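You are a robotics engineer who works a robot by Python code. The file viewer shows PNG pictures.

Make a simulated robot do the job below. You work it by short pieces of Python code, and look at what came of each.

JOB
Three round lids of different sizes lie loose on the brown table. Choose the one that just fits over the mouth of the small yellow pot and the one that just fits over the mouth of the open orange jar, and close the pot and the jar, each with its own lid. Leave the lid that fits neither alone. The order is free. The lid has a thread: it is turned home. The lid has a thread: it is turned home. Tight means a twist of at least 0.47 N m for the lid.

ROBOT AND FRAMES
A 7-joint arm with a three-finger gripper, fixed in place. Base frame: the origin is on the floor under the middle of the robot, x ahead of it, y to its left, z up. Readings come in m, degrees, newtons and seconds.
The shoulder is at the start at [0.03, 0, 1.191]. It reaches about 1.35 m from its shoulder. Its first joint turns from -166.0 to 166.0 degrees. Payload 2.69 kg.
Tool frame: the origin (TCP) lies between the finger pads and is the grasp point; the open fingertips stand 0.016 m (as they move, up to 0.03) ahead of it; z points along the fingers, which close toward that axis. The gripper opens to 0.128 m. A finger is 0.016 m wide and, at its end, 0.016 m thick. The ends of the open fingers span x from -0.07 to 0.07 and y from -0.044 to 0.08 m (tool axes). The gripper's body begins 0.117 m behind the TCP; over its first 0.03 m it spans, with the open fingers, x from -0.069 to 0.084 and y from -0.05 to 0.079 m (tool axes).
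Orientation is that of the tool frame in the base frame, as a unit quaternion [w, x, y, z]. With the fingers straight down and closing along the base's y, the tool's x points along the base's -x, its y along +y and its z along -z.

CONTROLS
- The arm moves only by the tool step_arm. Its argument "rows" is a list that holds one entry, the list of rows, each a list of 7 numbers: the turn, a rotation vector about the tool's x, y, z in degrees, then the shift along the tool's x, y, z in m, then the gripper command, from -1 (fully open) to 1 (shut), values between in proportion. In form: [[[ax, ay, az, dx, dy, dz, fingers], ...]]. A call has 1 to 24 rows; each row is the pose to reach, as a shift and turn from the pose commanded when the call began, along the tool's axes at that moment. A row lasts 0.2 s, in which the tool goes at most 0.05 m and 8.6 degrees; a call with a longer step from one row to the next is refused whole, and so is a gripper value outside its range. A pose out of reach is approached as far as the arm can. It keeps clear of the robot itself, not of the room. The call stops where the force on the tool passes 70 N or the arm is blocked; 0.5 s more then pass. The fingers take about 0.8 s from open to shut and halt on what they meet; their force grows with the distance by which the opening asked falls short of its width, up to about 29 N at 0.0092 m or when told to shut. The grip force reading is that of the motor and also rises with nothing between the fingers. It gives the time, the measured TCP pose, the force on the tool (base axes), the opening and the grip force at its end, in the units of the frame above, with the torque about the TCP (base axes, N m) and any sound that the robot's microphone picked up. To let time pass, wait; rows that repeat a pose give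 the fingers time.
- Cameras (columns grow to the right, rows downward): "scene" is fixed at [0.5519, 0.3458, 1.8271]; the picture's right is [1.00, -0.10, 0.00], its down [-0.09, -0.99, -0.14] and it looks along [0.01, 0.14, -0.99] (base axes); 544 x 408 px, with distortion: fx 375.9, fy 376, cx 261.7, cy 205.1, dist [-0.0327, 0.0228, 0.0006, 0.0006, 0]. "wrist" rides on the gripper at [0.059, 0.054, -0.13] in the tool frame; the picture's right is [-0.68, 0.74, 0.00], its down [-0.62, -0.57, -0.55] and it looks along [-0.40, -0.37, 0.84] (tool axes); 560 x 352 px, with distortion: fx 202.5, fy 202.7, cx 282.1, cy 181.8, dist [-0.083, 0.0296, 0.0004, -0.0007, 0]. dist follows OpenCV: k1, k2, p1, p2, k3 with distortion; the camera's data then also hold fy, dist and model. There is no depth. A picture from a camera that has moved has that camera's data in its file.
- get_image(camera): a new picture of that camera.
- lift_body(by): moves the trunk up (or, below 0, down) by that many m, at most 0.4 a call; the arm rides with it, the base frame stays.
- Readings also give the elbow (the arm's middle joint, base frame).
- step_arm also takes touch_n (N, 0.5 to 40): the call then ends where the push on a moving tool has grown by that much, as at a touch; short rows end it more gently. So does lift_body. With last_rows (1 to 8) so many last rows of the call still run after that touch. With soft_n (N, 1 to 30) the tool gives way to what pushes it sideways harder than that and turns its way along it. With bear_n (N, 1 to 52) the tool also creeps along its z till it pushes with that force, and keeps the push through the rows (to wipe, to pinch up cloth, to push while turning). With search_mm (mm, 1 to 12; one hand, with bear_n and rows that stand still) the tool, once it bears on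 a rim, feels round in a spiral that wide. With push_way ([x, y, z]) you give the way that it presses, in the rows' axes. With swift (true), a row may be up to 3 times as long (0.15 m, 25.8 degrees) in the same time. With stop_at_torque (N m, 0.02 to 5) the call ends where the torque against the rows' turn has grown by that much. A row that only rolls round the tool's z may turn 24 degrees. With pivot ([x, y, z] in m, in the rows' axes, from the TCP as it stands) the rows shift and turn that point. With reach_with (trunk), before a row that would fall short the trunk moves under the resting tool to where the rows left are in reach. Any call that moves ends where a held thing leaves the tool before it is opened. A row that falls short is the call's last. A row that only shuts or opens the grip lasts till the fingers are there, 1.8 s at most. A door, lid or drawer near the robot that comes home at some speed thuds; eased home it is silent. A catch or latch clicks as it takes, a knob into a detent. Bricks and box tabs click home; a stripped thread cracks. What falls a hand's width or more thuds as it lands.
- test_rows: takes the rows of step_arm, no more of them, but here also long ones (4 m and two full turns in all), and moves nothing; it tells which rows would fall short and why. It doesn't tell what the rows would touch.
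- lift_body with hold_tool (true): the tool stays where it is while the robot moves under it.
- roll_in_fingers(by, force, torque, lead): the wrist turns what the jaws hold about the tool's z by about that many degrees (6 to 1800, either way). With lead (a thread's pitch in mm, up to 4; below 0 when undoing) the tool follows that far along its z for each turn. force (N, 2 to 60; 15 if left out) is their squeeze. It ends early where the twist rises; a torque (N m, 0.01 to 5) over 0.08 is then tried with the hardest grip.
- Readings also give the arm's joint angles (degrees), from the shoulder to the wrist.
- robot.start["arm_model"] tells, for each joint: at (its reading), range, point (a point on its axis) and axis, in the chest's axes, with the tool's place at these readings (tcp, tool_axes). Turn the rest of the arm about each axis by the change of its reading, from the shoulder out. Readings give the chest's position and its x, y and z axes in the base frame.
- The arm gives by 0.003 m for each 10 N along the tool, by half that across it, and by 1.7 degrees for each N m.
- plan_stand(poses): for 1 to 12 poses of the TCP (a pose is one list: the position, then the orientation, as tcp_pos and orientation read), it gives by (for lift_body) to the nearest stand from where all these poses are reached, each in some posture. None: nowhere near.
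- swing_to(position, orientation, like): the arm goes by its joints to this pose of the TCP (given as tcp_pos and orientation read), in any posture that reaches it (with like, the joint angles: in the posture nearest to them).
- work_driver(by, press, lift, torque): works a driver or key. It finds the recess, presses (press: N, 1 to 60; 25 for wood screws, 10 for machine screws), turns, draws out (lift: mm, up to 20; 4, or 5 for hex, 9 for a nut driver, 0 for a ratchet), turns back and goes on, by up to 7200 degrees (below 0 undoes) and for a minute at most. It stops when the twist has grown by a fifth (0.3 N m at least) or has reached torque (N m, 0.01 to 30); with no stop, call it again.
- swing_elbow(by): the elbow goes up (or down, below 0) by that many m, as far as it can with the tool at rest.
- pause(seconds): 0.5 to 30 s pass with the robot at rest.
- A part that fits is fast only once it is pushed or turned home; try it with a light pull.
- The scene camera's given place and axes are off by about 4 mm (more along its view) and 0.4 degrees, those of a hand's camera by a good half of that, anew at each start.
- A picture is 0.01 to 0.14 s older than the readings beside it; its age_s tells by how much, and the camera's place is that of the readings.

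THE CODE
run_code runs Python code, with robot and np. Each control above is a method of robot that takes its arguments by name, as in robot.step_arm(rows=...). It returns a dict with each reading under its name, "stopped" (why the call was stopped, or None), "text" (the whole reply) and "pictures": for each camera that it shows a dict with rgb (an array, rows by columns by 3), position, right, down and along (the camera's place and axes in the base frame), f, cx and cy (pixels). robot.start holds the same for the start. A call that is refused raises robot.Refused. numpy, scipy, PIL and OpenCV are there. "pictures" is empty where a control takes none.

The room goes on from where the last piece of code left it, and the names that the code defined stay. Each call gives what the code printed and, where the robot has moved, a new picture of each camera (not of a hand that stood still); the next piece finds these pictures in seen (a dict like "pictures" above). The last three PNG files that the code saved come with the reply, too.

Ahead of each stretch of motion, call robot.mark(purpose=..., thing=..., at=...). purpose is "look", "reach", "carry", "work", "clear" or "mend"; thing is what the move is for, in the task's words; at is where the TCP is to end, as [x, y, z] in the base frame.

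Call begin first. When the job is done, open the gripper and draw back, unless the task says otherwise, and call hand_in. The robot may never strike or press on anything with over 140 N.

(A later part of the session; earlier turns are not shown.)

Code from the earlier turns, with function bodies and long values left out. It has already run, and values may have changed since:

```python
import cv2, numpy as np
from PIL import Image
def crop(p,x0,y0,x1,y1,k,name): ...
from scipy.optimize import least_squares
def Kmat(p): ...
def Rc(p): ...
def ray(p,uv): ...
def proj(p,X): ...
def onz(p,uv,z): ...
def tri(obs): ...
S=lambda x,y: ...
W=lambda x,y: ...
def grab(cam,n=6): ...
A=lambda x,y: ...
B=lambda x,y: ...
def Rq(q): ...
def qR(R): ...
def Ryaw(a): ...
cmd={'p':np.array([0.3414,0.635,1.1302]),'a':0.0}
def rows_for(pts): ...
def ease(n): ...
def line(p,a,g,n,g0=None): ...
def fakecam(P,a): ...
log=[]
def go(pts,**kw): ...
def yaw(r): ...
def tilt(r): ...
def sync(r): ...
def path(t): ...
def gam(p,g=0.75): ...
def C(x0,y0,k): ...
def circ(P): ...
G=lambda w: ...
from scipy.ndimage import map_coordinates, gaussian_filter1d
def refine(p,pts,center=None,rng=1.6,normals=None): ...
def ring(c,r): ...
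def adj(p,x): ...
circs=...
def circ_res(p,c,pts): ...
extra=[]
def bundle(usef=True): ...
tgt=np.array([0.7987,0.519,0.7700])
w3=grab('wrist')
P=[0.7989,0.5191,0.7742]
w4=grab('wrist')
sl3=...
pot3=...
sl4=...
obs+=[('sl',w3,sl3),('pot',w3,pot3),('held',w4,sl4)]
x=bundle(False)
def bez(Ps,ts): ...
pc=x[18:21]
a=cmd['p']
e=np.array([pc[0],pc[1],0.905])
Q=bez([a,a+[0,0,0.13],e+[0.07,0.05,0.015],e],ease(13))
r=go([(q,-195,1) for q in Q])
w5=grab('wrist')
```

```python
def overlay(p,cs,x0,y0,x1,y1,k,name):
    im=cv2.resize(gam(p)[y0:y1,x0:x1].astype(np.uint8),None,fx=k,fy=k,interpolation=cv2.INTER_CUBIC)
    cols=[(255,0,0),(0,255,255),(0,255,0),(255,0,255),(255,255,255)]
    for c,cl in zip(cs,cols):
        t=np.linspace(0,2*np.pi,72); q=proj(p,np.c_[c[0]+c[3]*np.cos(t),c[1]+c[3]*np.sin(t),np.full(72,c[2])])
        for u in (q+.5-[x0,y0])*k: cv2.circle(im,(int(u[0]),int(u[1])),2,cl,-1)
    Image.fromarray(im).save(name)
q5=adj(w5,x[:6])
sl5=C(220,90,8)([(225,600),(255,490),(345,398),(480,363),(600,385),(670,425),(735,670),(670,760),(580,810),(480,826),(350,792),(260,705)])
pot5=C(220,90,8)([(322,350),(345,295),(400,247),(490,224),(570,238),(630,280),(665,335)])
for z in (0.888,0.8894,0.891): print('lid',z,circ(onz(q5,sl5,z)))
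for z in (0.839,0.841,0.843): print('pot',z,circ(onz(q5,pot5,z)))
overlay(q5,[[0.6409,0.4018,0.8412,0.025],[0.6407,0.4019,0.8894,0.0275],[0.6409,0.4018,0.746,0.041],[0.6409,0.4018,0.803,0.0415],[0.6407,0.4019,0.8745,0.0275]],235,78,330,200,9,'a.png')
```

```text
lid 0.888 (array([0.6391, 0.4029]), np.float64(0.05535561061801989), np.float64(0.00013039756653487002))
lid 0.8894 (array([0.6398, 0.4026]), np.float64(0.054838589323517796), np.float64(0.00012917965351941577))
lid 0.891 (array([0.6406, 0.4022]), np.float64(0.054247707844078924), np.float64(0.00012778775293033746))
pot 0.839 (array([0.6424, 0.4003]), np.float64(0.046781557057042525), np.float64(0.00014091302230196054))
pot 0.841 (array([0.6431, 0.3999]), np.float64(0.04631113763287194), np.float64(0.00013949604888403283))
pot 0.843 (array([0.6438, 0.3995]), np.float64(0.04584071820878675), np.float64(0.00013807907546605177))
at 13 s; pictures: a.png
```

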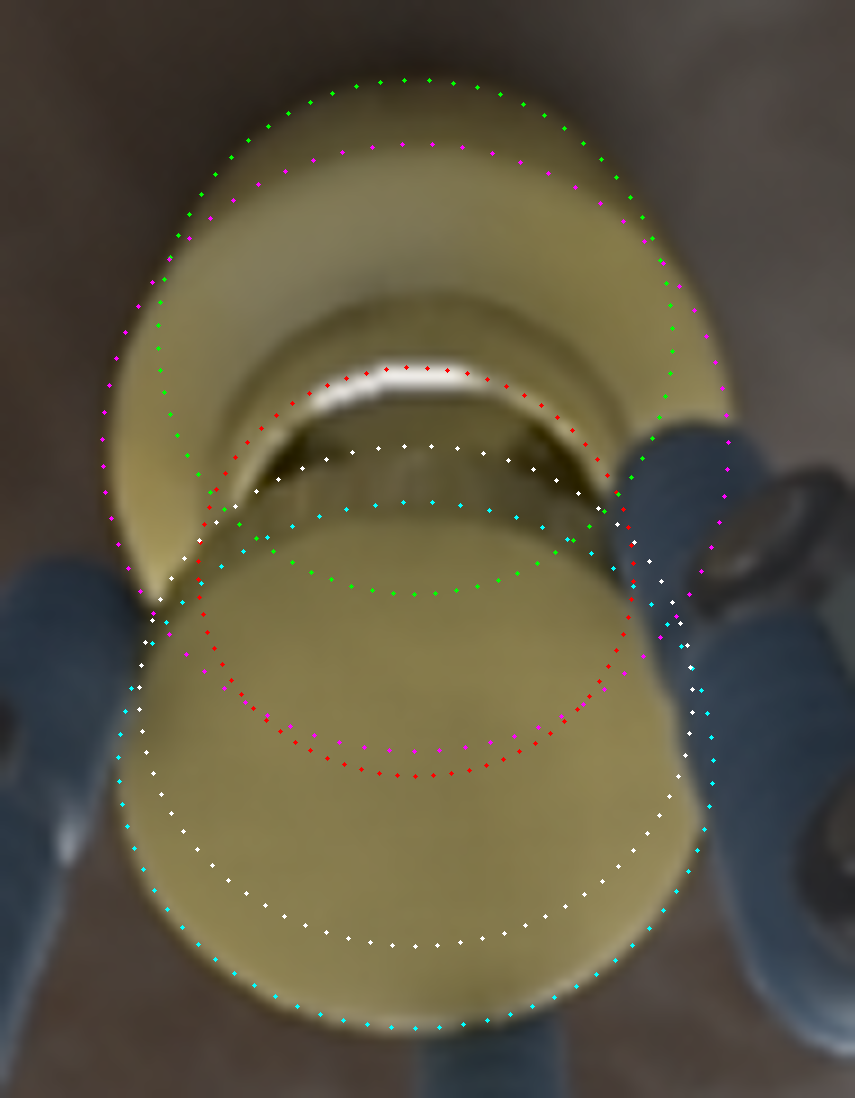

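```python
xy=[0.6412,0.4011]
pts=[(xy+[z],-195,1) for z in (0.900,0.895,0.890,0.885,0.880,0.877,0.874,0.872,0.870,0.868,0.866,0.864,0.862,0.860,0.858,0.856)]
r=go(pts,touch_n=4)
w6=grab('wrist'); crop(gam(w6),220,90,350,220,8,'a.png')
```

```text
time_s: 15.1
tcp_pos: [0.6412, 0.4024, 0.8735]
orientation: [0.0, 0.992, 0.13, 0.0]
force: [0.0, 0.0, 1.9]
torque: [0.01, -0.01, 0.0]
gripper_width: 0.054
grasp_force: 27.8
joint angles: [-33.3, 25.1, 37.7, 79.2, 0.0, 38.1, -161.6]
elbow: [0.352, 0.2094, 1.5249]
joints allow a turn about the tool's z of: [330.0, -10.0]
trunk travel left (down, up): [-0.138, 0.212]
chest position: [-0.0007, -0.0014, 1.1908]
chest axes: [[1.0, 0.0, -0.0001], [0.0, 1.0, -0.0001], [0.0001, 0.0001, 1.0]]
stopped in row 10: the force on the tool changed by as much as was asked; the commanded pose now lies on the row's line, as far along as the tool got
yaw/tilt -194.93194813366338 [0. 0.]
at 15 s; pictures: scene, wrist, a.png
```

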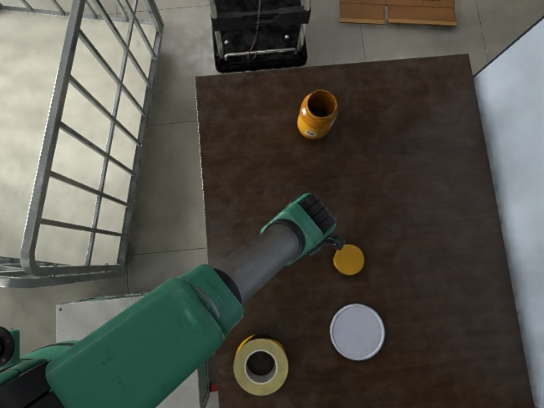

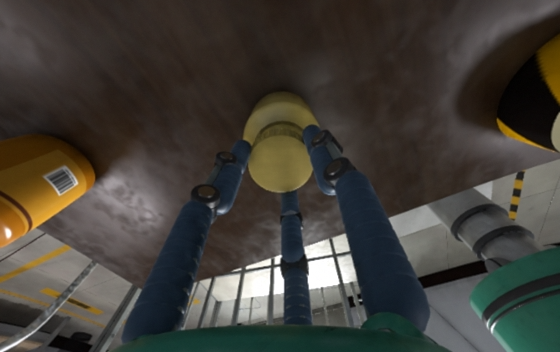

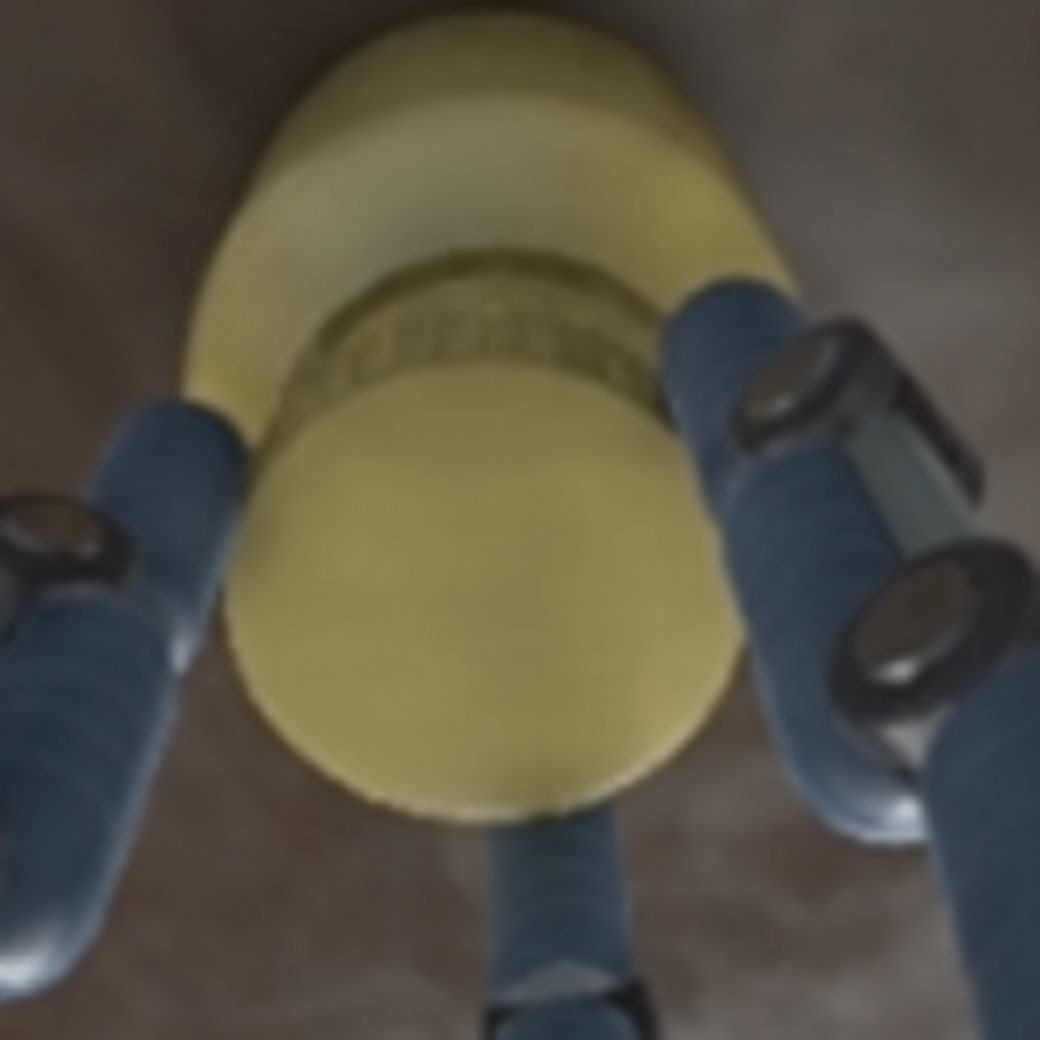

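```python
w6=grab('wrist',16); r6=r
q6=adj(w6,x[:6])
print(q6['right'],q6['position'])
def edgepts(p,c,angs,rng=1.5):
    # angs: degrees from the direction toward the camera
    d=p['position'][:2]-np.array(c[:2]); t=np.arctan2(d[1],d[0])+np.radians(angs)
    f=lambda t:proj(p,np.c_[c[0]+c[3]*np.cos(t),c[1]+c[3]*np.sin(t),np.full(len(t),c[2])])
    q=f(t); dd=f(t+.01)-f(t-.01)
    return refine(p,q,normals=np.c_[dd[:,1],-dd[:,0]],rng=rng)
def fitfixed(p,pts,z,rad,c0):
    P=onz(p,pts,z)[:,:2]
    s_=least_squares(lambda c:np.linalg.norm(P-c,axis=1)-rad,c0,loss='soft_l1',f_scale=0.0003,x_scale=.001,gtol=1e-14)
    return s_.x,np.std(s_.fun)
for q,nm in ((q5,'w5'),(q6,'w6')):
    e=edgepts(q,[0.6409,0.4014,0.746,0.041],np.arange(-60,61,6)); print(nm,'base',circ(onz(q,e,0.746)),fitfixed(q,e,0.746,0.0405,[.64,.40]))
    e=edgepts(q,[0.6409,0.4014,0.824,0.027],np.arange(-48,49,6)); print(nm,'collar',circ(onz(q,e,0.824)),fitfixed(q,e,0.824,0.0268,[.64,.40]))
e=edgepts(q6,[0.6406,0.403,0.857,0.027],np.r_[np.arange(-40,41,10),np.arange(115,290,10)]);print('lid',circ(onz(q6,e,0.857)),circ(onz(q6,e,0.859)))
overlay(q6,[[0.6412,0.4024,0.824,0.0268],[0.6412,0.4024,0.857,0.0275],[0.6412,0.4024,0.746,0.041],[0.6412,0.4024,0.803,0.0415],[0.6412,0.4024,0.8425,0.0275]],235,78,330,200,9,'a.png')
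```

```text
[-0.4598 -0.888   0.0077] [0.7133 0.3652 1.0044]
w5 base (array([0.6433, 0.4004]), np.float64(0.07687873858749784), np.float64(0.0003801582593100805)) (array([0.641 , 0.4013]), np.float64(0.0005805239062447549))
w5 collar (array([0.6418, 0.4004]), np.float64(0.05459609270072501), np.float64(6.428836177648765e-05)) (array([0.6423, 0.4002]), np.float64(9.479375615996441e-05))
w6 base (array([0.6415, 0.4015]), np.float64(0.07938346994757116), np.float64(0.0002361160175454425)) (array([0.6406, 0.4018]), np.float64(0.00028296906666895355))
w6 collar (array([0.643 , 0.4006]), np.float64(0.051199956603828804), np.float64(0.00039767122264902036)) (array([0.6417, 0.401 ]), np.float64(0.0004381610420869241))
lid (array([0.641 , 0.4032]), np.float64(0.053731078045710305), np.float64(0.0002644954823455942)) (array([0.642 , 0.4026]), np.float64(0.0530019947141967), np.float64(0.000260906511968513))
at 15 s; pictures: a.png
```

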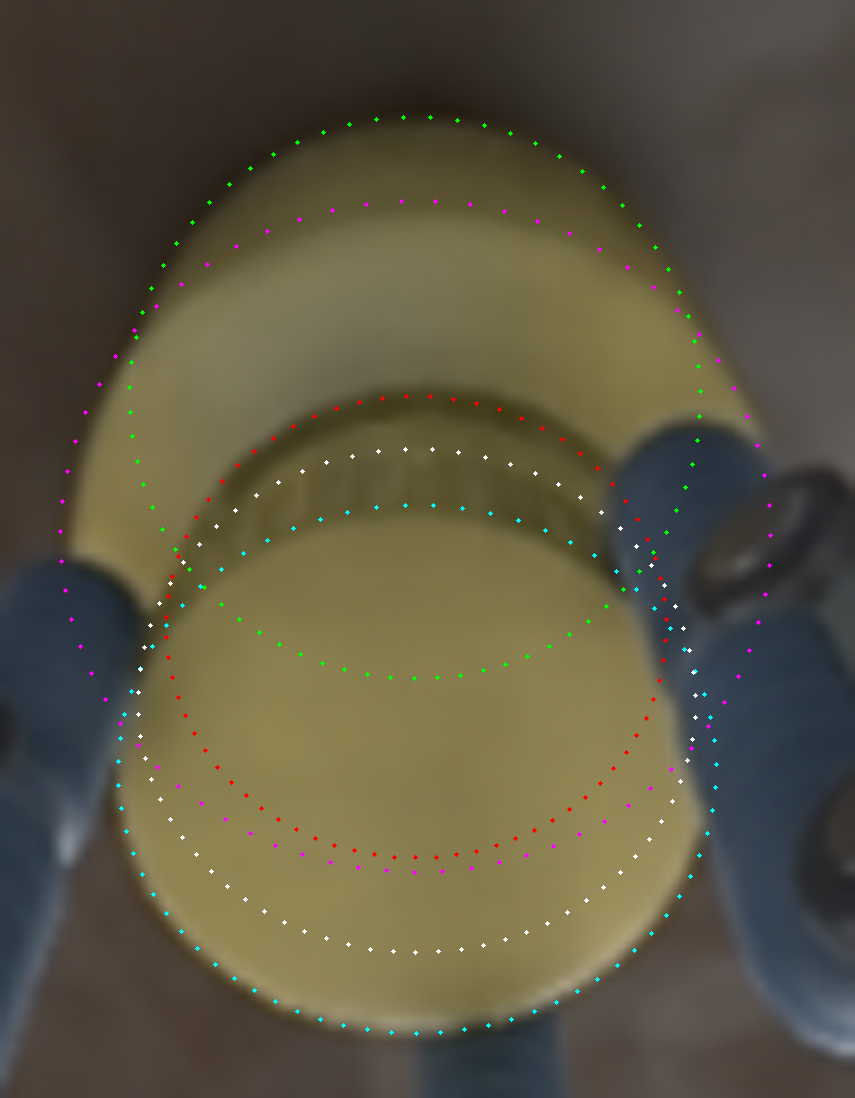

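```python
cmd['p']=np.array([0.6412,0.4011,0.8733]); cmd['a']=-195
z=cmd['p'][2]
pts=[([0.6412,y,z],-195,1) for y in (0.4003,0.3995,0.3995,0.3995,0.3995,0.3995)]
r=go(pts,bear_n=5)
w7=grab('wrist'); crop(gam(w7),220,90,350,220,8,'a.png')
```

```text
time_s: 16.5
tcp_pos: [0.642, 0.4, 0.873]
orientation: [0.001, 0.991, 0.13, 0.001]
force: [-0.1, 1.0, 4.8]
mean force: [-0.4, 1.25, 5.25]
torque: [0.0, -0.04, 0.0]
gripper_width: 0.054
grasp_force: 27.6
joint angles: [-33.2, 25.0, 37.7, 79.3, -0.1, 37.8, -161.7]
elbow: [0.3507, 0.2075, 1.5272]
joints allow a turn about the tool's z of: [330.0, -10.0]
trunk travel left (down, up): [-0.138, 0.212]
chest position: [-0.0009, -0.0015, 1.1908]
chest axes: [[1.0, 0.0, 0.0001], [0.0, 1.0, -0.0001], [-0.0001, 0.0001, 1.0]]
yaw/tilt -194.94695628066717 [ 0.1286 -0.0988]
at 17 s; pictures: scene, wrist, a.png
```

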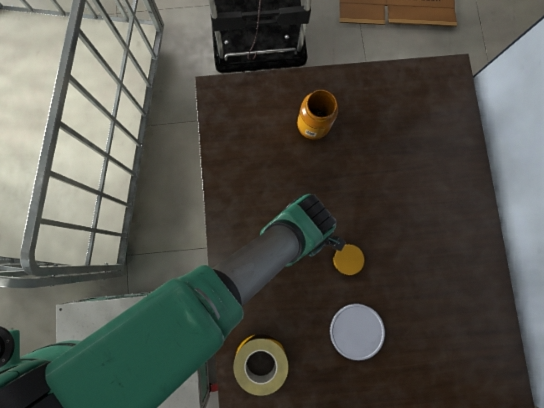

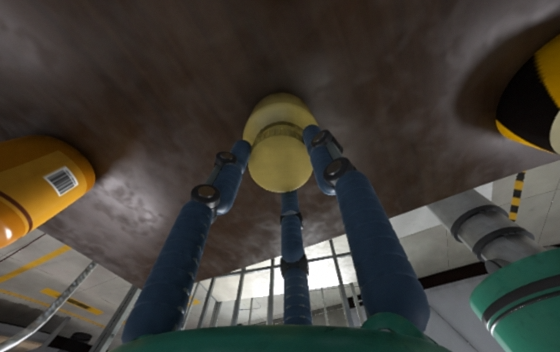

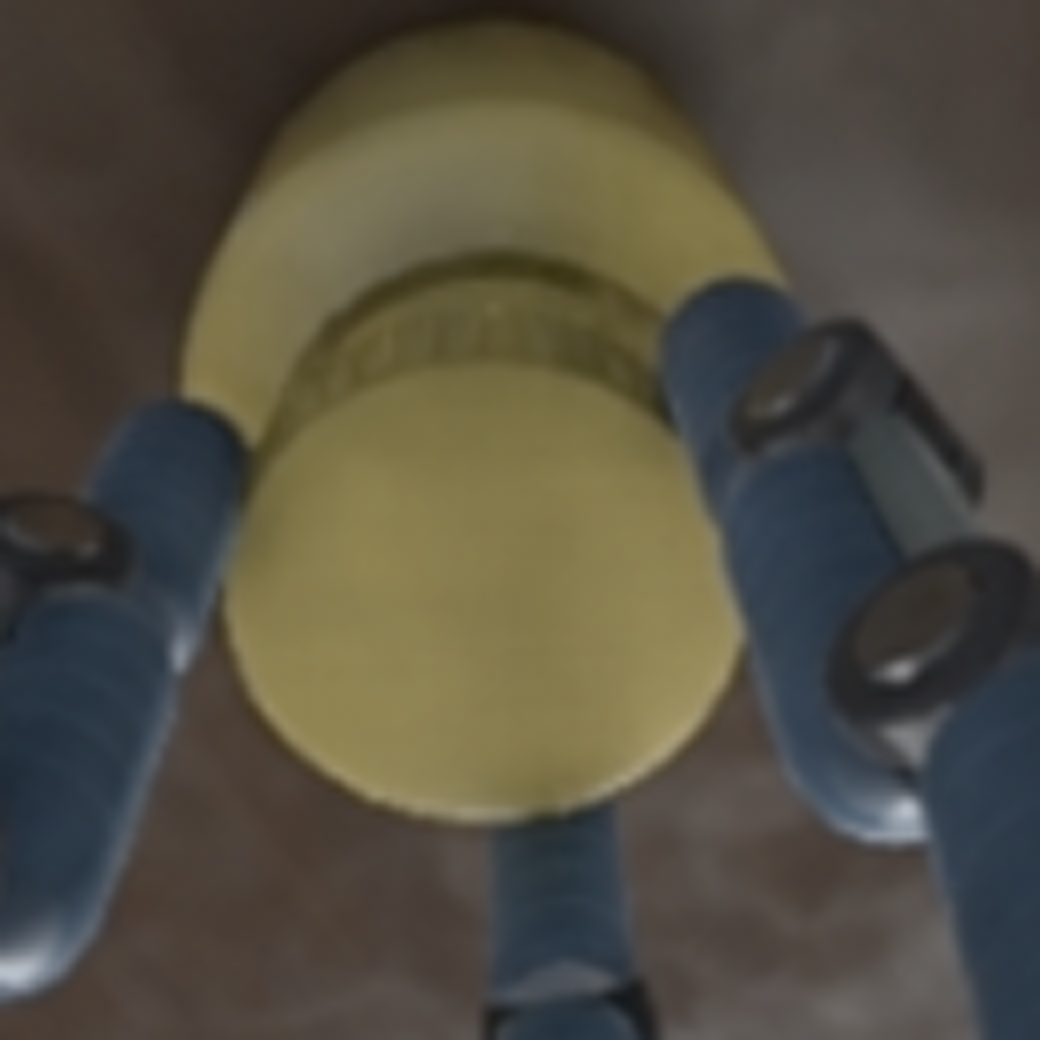

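```python
w7=grab('wrist',16); r7=r
q7=adj(w7,x[:6])
for q,nm,c in ((q6,'w6',[0.6409,0.4014]),(q7,'w7',[0.6409,0.4005])):
    e=edgepts(q,c+[0.746,0.041],np.arange(-60,61,6)); print(nm,'base',circ(onz(q,e,0.746)),fitfixed(q,e,0.746,0.0405,[.64,.40]))
    e=edgepts(q,c+[0.824,0.0275],np.arange(-48,49,6),rng=1); print(nm,'collar',circ(onz(q,e,0.824)),fitfixed(q,e,0.824,0.0268,[.64,.40]))
    e=edgepts(q,c+[0.801,0.0415],np.r_[np.arange(-100,-59,8),np.arange(60,101,8)]); print(nm,'sh',np.linalg.norm(onz(q,e,0.801)[:,:2]-c,axis=1))
e=edgepts(q7,[0.6416,0.4006,0.8565,0.027],np.r_[np.arange(-40,41,10),np.arange(115,290,10)]);print('lid',circ(onz(q7,e,0.8565)),circ(onz(q7,e,0.8585)))
def enh(p,x0,y0,x1,y1,k):
    im=np.asarray(p['rgb'])[y0:y1,x0:x1]; lo,hi=np.percentile(im,1),np.percentile(im,99.5)
    return cv2.resize(np.clip((im-lo)/(hi-lo)*255,0,255).astype(np.uint8),None,fx=k,fy=k,interpolation=cv2.INTER_CUBIC)
Image.fromarray(np.vstack([enh(p,240,110,325,150,12) for p in (w4,w6,w7)])).save('a.png')
```

```text
w6 base (array([0.6415, 0.4015]), np.float64(0.07938346994757116), np.float64(0.0002361160175454425)) (array([0.6406, 0.4018]), np.float64(0.00028296906666895355))
w6 collar (array([0.642 , 0.4009]), np.float64(0.053029027130683165), np.float64(0.00022743797727138107)) (array([0.6417, 0.401 ]), np.float64(0.0002338548433890337))
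w6 sh [0.0404 0.0399 0.042  0.0412 0.0414 0.0406 0.0408 0.0409 0.0409 0.0414
 0.0409 0.0398]
w7 base (array([0.6439, 0.3998]), np.float64(0.0774417266733244), np.float64(0.00028928946115669424)) (array([0.6419, 0.4006]), np.float64(0.0004803662529902771))
w7 collar (array([0.639 , 0.4015]), np.float64(0.058209419153952655), np.float64(0.0006216756782815667)) (array([0.6409, 0.4002]), np.float64(0.0007095083570343553))
w7 sh [0.0408 0.0399 0.0403 0.043  0.0422 0.0419 0.0415 0.0413 0.0413 0.041
 0.0413 0.0398]
lid (array([0.6431, 0.4003]), np.float64(0.05337347168886217), np.float64(0.0002311274856482387)) (array([0.6441, 0.3998]), np.float64(0.0526457887340415), np.float64(0.00022797634096203165))
at 17 s; pictures: a.png
```

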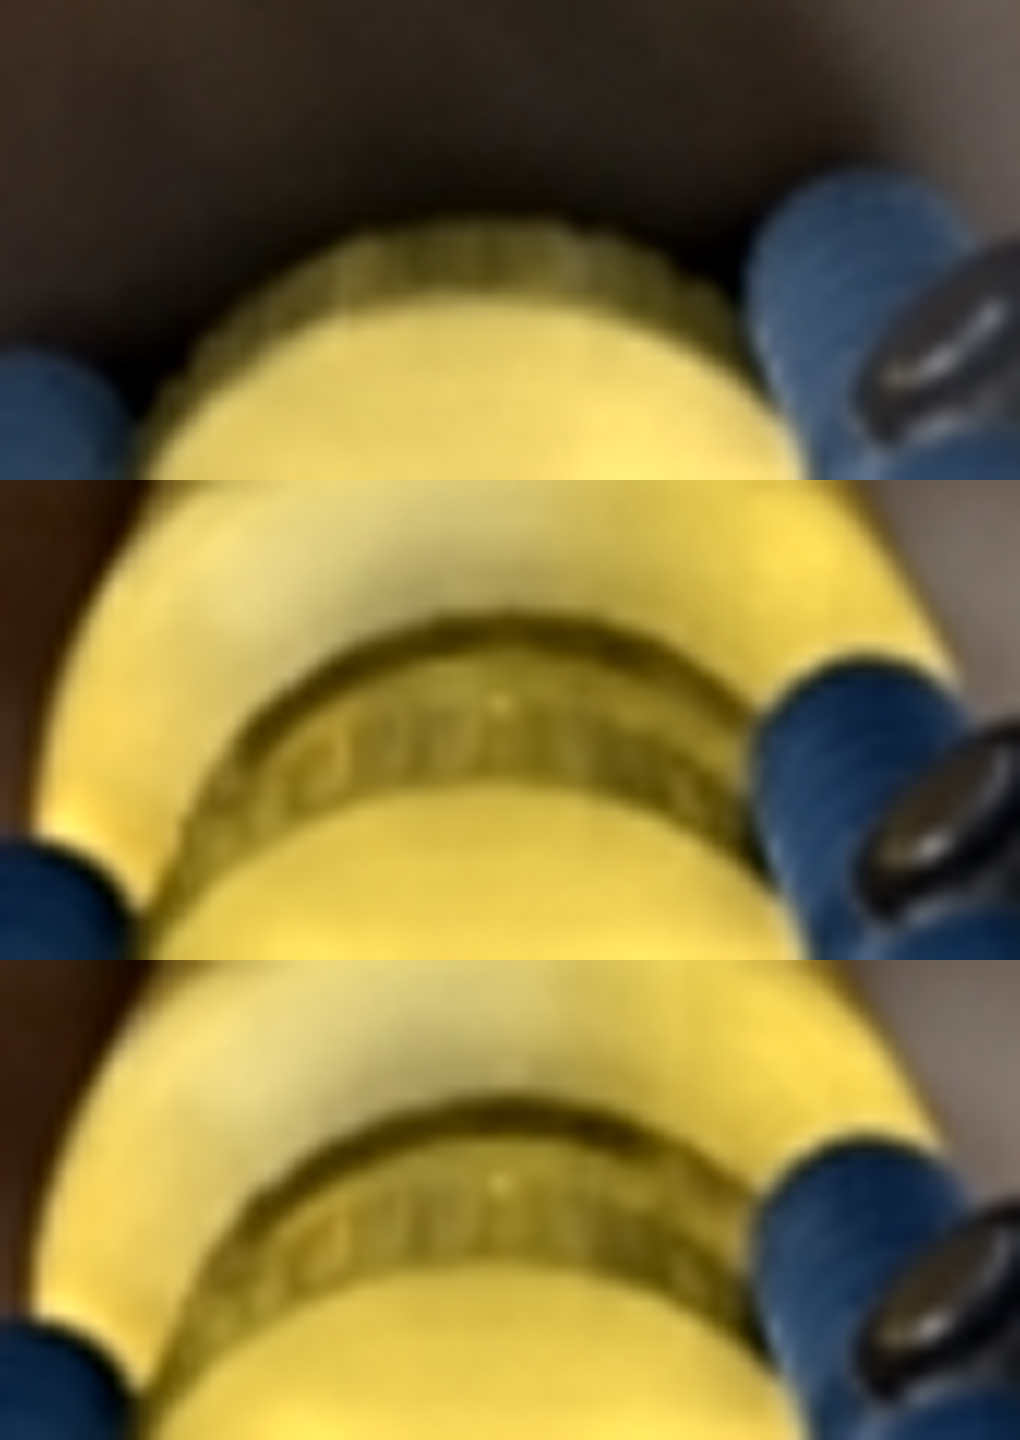

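```python
def gray(p): 
    g=np.asarray(p['rgb'],np.float32).mean(2); g=np.log(g+10)
    g=cv2.GaussianBlur(g,(0,0),1.0)-cv2.GaussianBlur(g,(0,0),6)
    return g
def shift(pa,pb,box,init=(0,0)):
    a,b=gray(pa),gray(pb); x0,y0,x1,y1=box
    Y,X=np.mgrid[y0:y1,x0:x1]; A_=a[y0:y1,x0:x1]
    f=lambda d:(map_coordinates(b,[Y+d[1],X+d[0]],order=3)-A_).ravel()*100
    s_=least_squares(f,np.array(init)+0.01,diff_step=None,jac=lambda d:np.c_[(f(d+[.05,0])-f(d-[.05,0]))/.1,(f(d+[0,.05])-f(d-[0,.05]))/.1])
    return s_.x
for nm,box,z in (('tabl L',(170,40,230,110),.744),('tabl T',(240,20,320,75),.744),('tabl R',(335,40,400,110),.744),('jar',(40,160,85,200),.79),('tape',(490,60,540,150),.75),('potbase',(255,86,310,100),.746),('potL',(238,105,258,135),.8),('potR',(300,100,320,120),.8),('collar',(260,116,300,126),.824),('lid',(255,140,305,195),.857)):
    c=[(box[0]+box[2])/2,(box[1]+box[3])/2]
    print(nm,shift(w6,w7,box),'pred',proj(q7,onz(q6,c,z))[0]-c)
```

```text
tabl L [-0.2573  1.4744] pred [-0.9294  3.2042]
tabl T [-0.6682  1.5919] pred [-1.2786  3.292 ]
tabl R [-0.9382  1.5747] pred [-1.2145  2.9091]
jar [0.3118 0.7747] pred [-0.23    2.6444]
tape [-1.2339  1.4946] pred [-1.0133  2.6333]
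potbase [-0.2109  1.3553] pred [-1.1232  2.9616]
potL [-0.477   1.0056] pred [-1.3408  3.3417]
potR [-1.242   0.2293] pred [-1.4766  3.3404]
collar [-0.3939  0.3721] pred [-1.6438  3.6327]
lid [-0.0008 -0.0134] pred [-1.794   3.7843]
at 17 s; pictures: none, as the robot has not moved
```

```python
robot.mark(purpose='work',thing='seat the small yellow lid on the pot',at=[0.641,0.4005,0.864])
r=robot.step_arm(rows=[[[0,0,0,0,0,0,1]]*2],bear_n=8,search_mm=4); log.append(r); print(r['text'])
w8=grab('wrist',12); r8=r; crop(gam(w8),220,90,350,220,8,'a.png')
```

```text
time_s: 28.9
tcp_pos: [0.6448, 0.3976, 0.8642]
orientation: [0.0, 0.992, 0.126, -0.003]
force: [-0.8, -0.5, 1.3]
mean force: [-0.08, -0.23, 7.48]
torque: [0.02, -0.03, 0.01]
gripper_width: 0.0544
grasp_force: 27.3
joint angles: [-32.8, 25.9, 37.7, 78.8, 0.3, 37.7, -161.9]
elbow: [0.3587, 0.2117, 1.5218]
joints allow a turn about the tool's z of: [330.0, -10.0]
the tool went since the first touch: [0.0028, -0.0028, -0.0085]
trunk travel left (down, up): [-0.138, 0.212]
chest position: [-0.0007, -0.0015, 1.1908]
chest axes: [[1.0, 0.0, -0.0001], [0.0, 1.0, -0.0001], [0.0001, 0.0001, 1.0]]
stopped in row 2: it sank and bears again, or is held from two sides; the commanded pose is now the measured one
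at 29 s; pictures: scene, wrist, a.png
```

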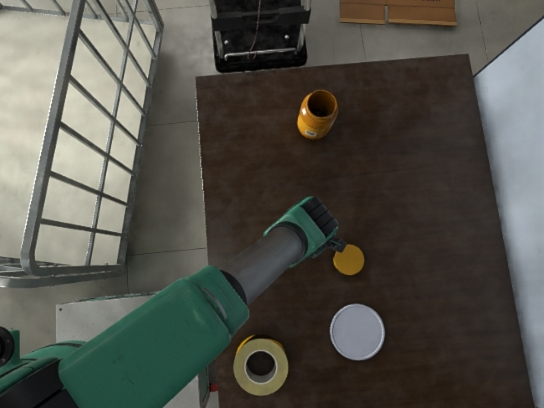

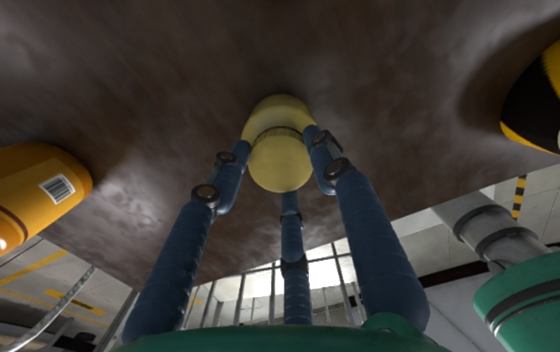

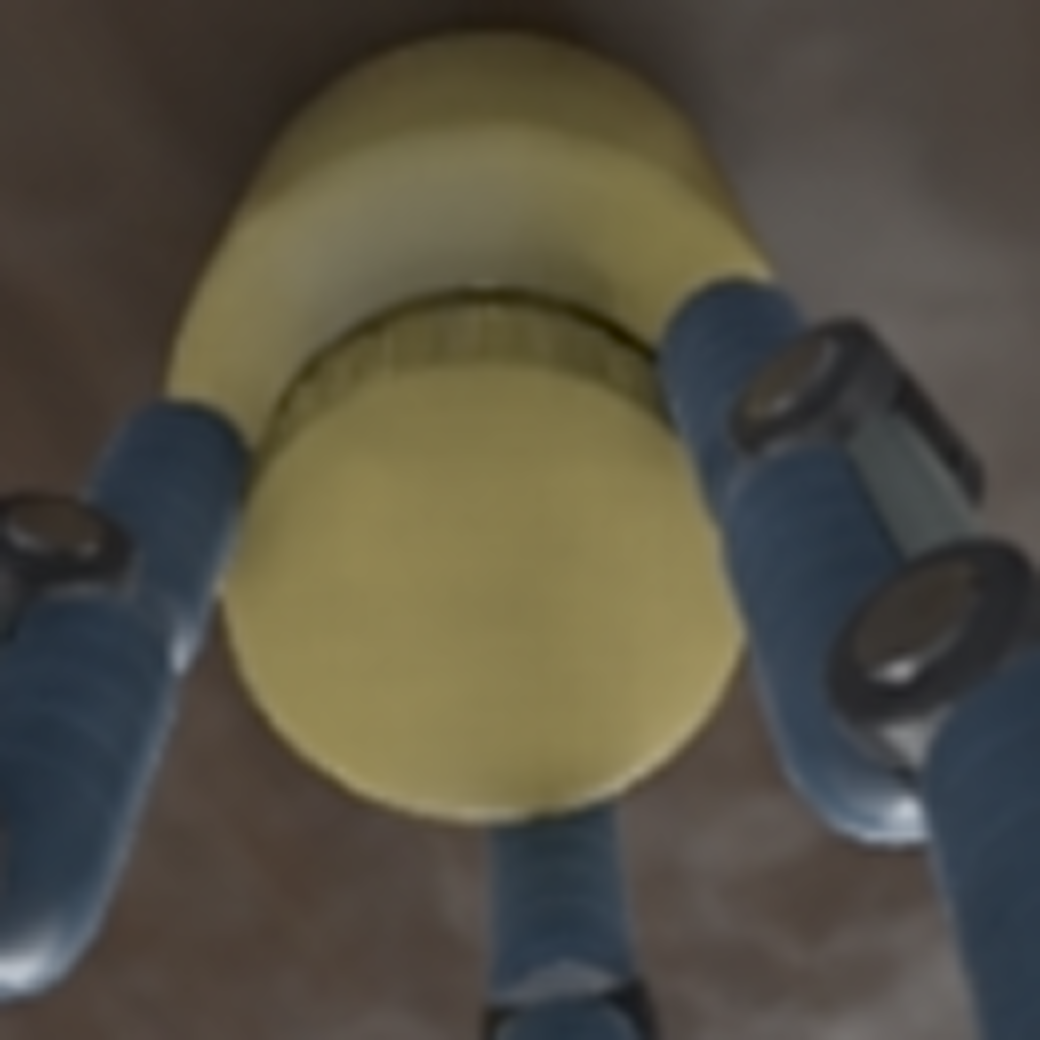

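```python
q8=adj(w8,x[:6])
e=edgepts(q8,[0.644,0.398,0.746,0.041],np.arange(-60,61,6)); print('base',circ(onz(q8,e,0.746)),fitfixed(q8,e,0.746,0.0405,[.64,.40]))
def turn(total,step,**kw):
    n=int(np.ceil(total/step)); rows=[[0,0,float(total*(i+1)/n),0,0,0,1] for i in range(n)]
    r=robot.step_arm(rows=[rows],**kw); log.append(r); print(r['text']); print('yaw/tilt',yaw(r),tilt(r)); return r
robot.mark(purpose='work',thing='screw the small yellow lid onto the pot',at=[0.6448,0.3976,0.860])
r=turn(180,12,bear_n=20,stop_at_torque=0.25)
w9=grab('wrist',8); crop(gam(w9),220,80,350,220,8,'a.png')
```

```text
base (array([0.6441, 0.3979]), np.float64(0.0784448240658724), np.float64(5.845365860942211e-05)) (array([0.6428, 0.3986]), np.float64(0.00024347878286336906))
time_s: 32.3
tcp_pos: [0.6466, 0.4, 0.8628]
orientation: [0.0, -0.129, 0.992, 0.001]
force: [-0.5, 4.8, 18.4]
torque: [-0.13, 0.09, 0.06]
gripper_width: 0.0544
grasp_force: 27.4
joint angles: [-32.9, 26.7, 37.0, 78.9, 0.2, 37.5, 17.9]
elbow: [0.3598, 0.2106, 1.5205]
joints allow a turn about the tool's z of: [150.0, -190.0]
trunk travel left (down, up): [-0.138, 0.212]
chest position: [-0.0013, -0.0016, 1.1908]
chest axes: [[1.0, 0.0, 0.0005], [0.0, 1.0, 0.0001], [-0.0005, -0.0001, 1.0]]
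yaw/tilt -14.81835342672405 [-0.0148  0.1136]
at 32 s; pictures: scene, wrist, a.png
```

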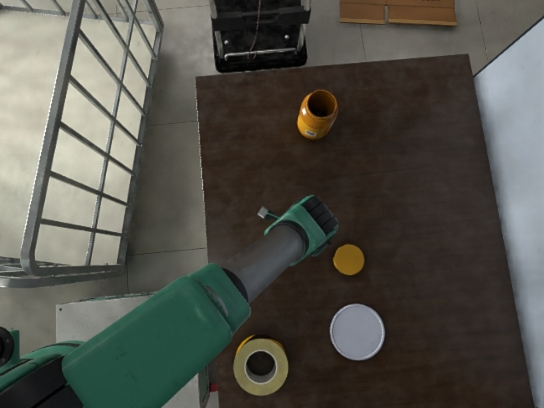

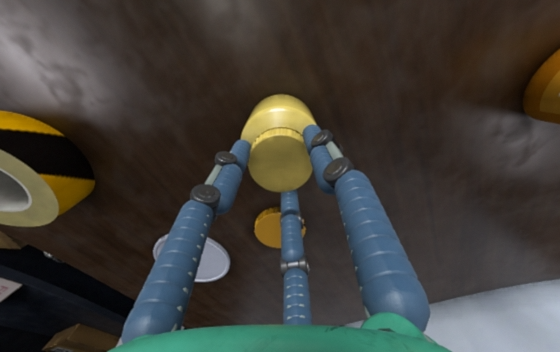

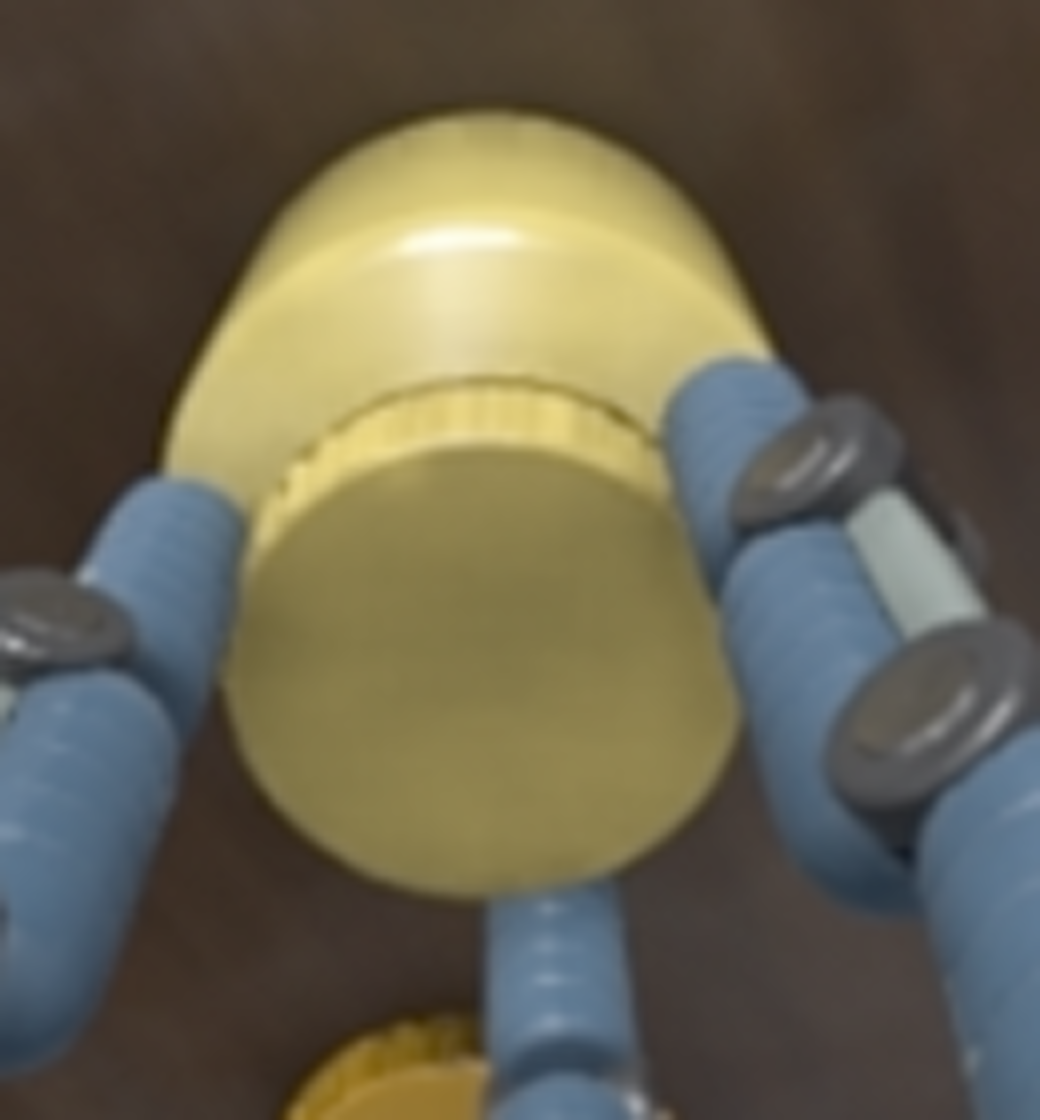

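```python
def turn(total,step,d=(0,0,0),pre=0,post=0,**kw):
    n=int(np.ceil(total/step)); dt=Rq(log[-1]['orientation']).inv().apply(d)
    rows=[[0,0,0]+[float(v) for v in dt]+[1]]*pre+[[0,0,float(total*(i+1)/n)]+[float(v) for v in dt]+[1] for i in range(n)]
    rows+=[rows[-1]]*post
    r=robot.step_arm(rows=[rows],**kw); log.append(r); print(r['text']); print('yaw/tilt',yaw(r),tilt(r)); return r
r=turn(144,6,d=(0,0.0006,0),bear_n=32,stop_at_torque=0.25)
w10=grab('wrist',8); crop(gam(w10),220,80,350,220,8,'a.png')
print('lid in hand',shift(w8,w10,(255,175,305,197)))
```

```text
time_s: 36.0
tcp_pos: [0.649, 0.3995, 0.8621]
orientation: [-0.002, 0.584, 0.812, 0.001]
force: [1.6, -0.6, 1.9]
torque: [-0.01, -0.01, -0.01]
gripper_width: 0.0544
grasp_force: 27.5
joint angles: [-32.8, 27.0, 36.7, 78.9, 0.4, 37.4, 103.8]
elbow: [0.3597, 0.2117, 1.5167]
joints allow a turn about the tool's z of: [60.0, -270.0]
trunk travel left (down, up): [-0.138, 0.212]
chest position: [-0.0007, -0.0015, 1.1905]
chest axes: [[1.0, 0.0, -0.0001], [0.0, 1.0, -0.0001], [0.0001, 0.0001, 1.0]]
stopped in row 16: the torque grew by the amount asked; the commanded pose is now the measured one
yaw/tilt 71.44835961821431 [-0.1191  0.2268]
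lid in hand [ 0.0346 -0.6703]
at 36 s; pictures: scene, wrist, a.png
```

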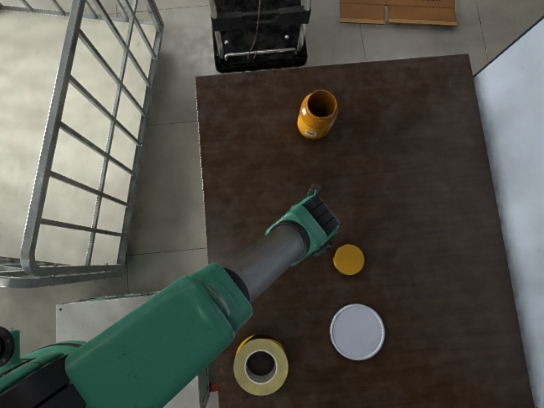

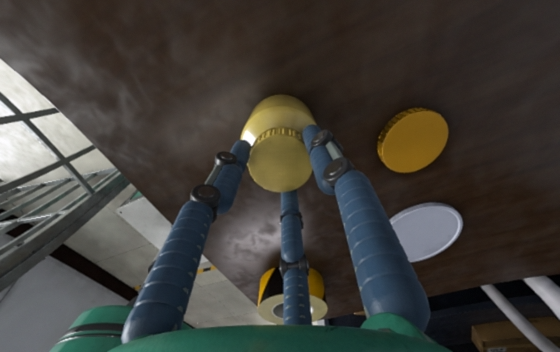

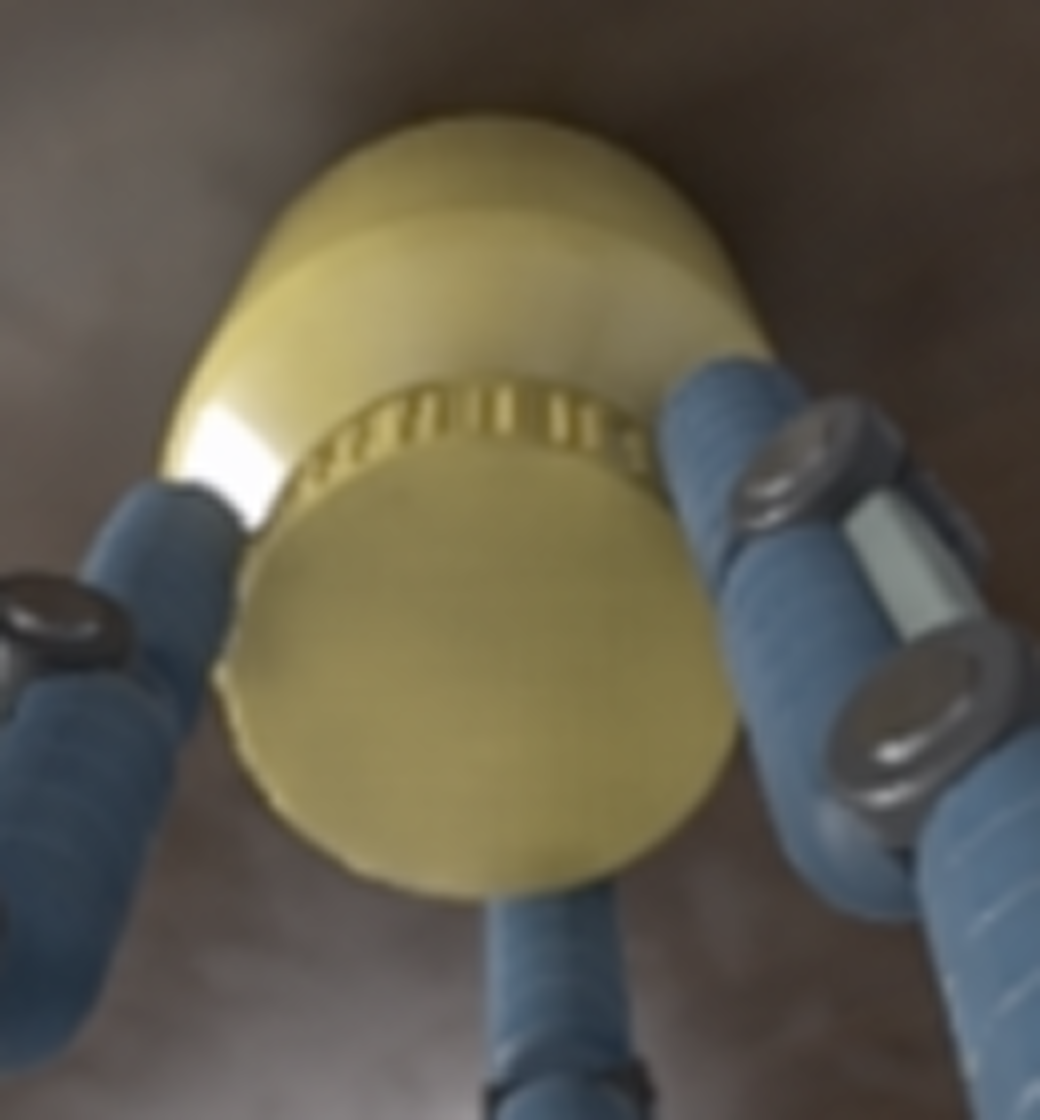

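```python
r=turn(15,1.5,d=(0.0002,0,0),pre=6,bear_n=45,stop_at_torque=0.6)
w11=grab('wrist',8); crop(gam(w11),220,80,350,220,8,'a.png')
print('lid in hand',shift(w10,w11,(255,175,305,197)),'ribs',shift(w10,w11,(265,127,298,136)))
```

```text
time_s: 41.1
tcp_pos: [0.6516, 0.4021, 0.8618]
orientation: [-0.006, 0.677, 0.736, 0.001]
force: [-6.4, -0.8, 43.1]
torque: [0.04, 0.29, 0.54]
gripper_width: 0.0544
grasp_force: 27.7
joint angles: [-32.7, 27.7, 36.4, 78.2, 1.0, 37.9, 117.3]
elbow: [0.3628, 0.2173, 1.5162]
joints allow a turn about the tool's z of: [50.0, -290.0]
trunk travel left (down, up): [-0.138, 0.212]
chest position: [-0.0009, -0.0006, 1.1907]
chest axes: [[1.0, 0.0, 0.0014], [0.0, 1.0, 0.0007], [-0.0014, -0.0007, 1.0]]
yaw/tilt 85.21993332254758 [-0.4284  0.5498]
lid in hand [-0.324   0.4418] ribs [0.0001 0.213 ]
at 41 s; pictures: scene, wrist, a.png
```

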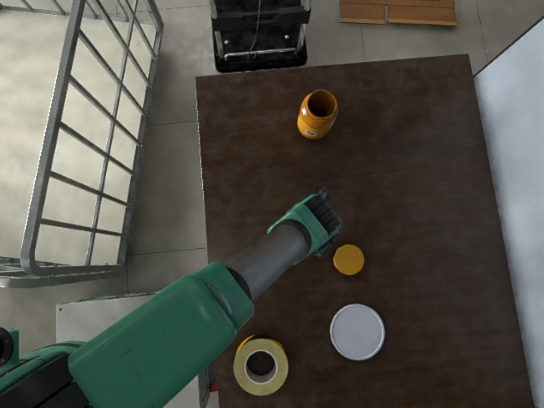

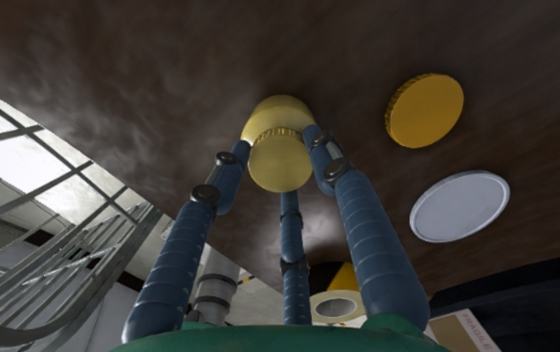

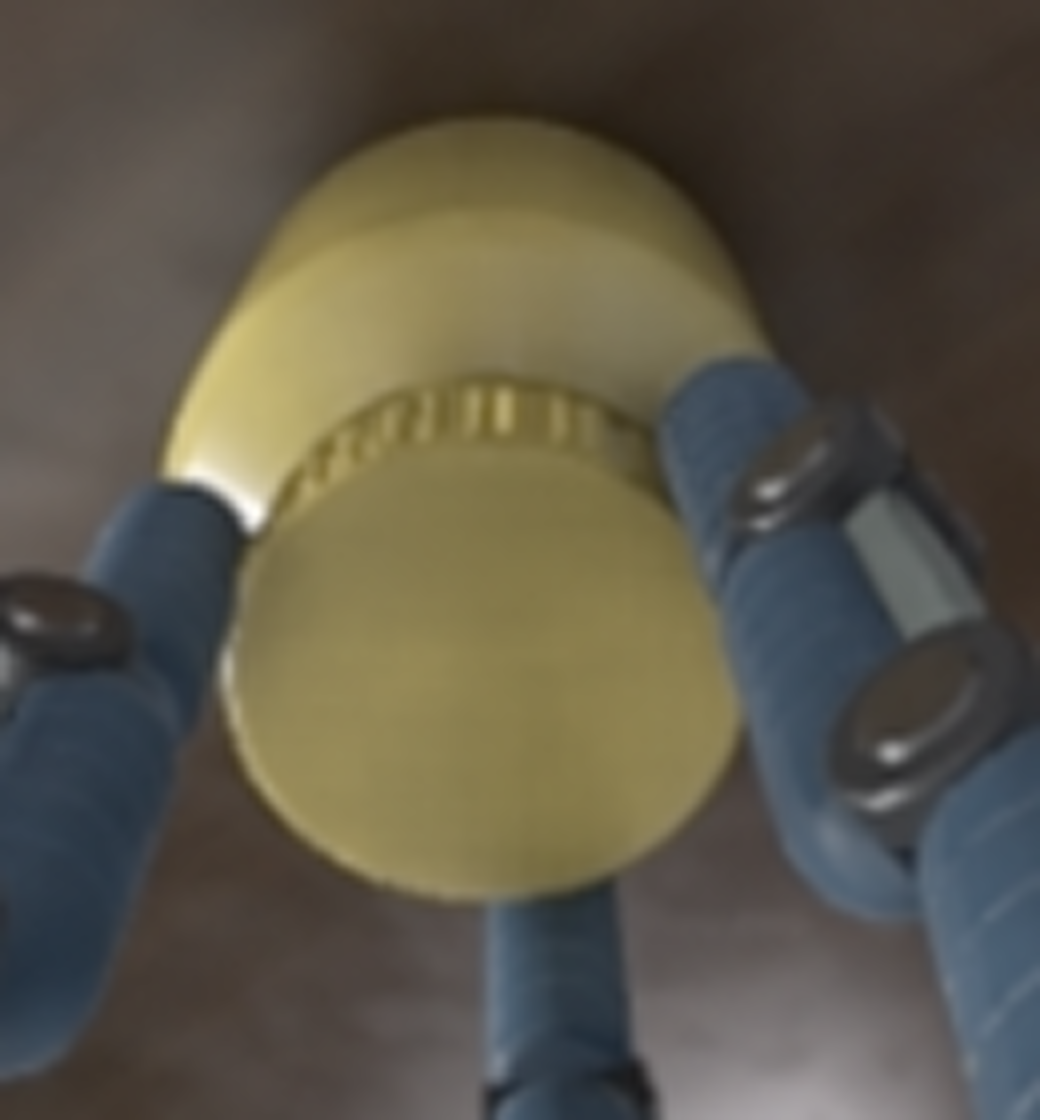

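```python
r=turn(7.5,1.5,d=(-0.0006,0,0),pre=2,bear_n=52,stop_at_torque=0.25)
w12=grab('wrist',8); crop(gam(w12),220,80,350,220,8,'a.png')
print('lid in hand',shift(w11,w12,(255,175,305,197)),'ribs',shift(w11,w12,(265,127,298,136)))
```

```text
time_s: 43.0
tcp_pos: [0.6506, 0.403, 0.8599]
orientation: [-0.002, 0.725, 0.689, 0.005]
force: [-6.0, -1.6, 50.6]
torque: [-0.13, 0.3, 0.49]
gripper_width: 0.0544
grasp_force: 28.6
joint angles: [-32.9, 27.6, 36.6, 78.4, 0.5, 37.1, 125.4]
elbow: [0.3615, 0.2161, 1.5159]
joints allow a turn about the tool's z of: [40.0, -290.0]
trunk travel left (down, up): [-0.138, 0.212]
chest position: [-0.0011, -0.0008, 1.1907]
chest axes: [[1.0, 0.0, 0.0016], [0.0, 1.0, 0.0009], [-0.0016, -0.0009, 1.0]]
yaw/tilt 92.91569234741813 [0.2574 0.5607]
lid in hand [0.1955 0.982 ] ribs [-0.457   0.6758]
at 43 s; pictures: scene, wrist, a.png
```

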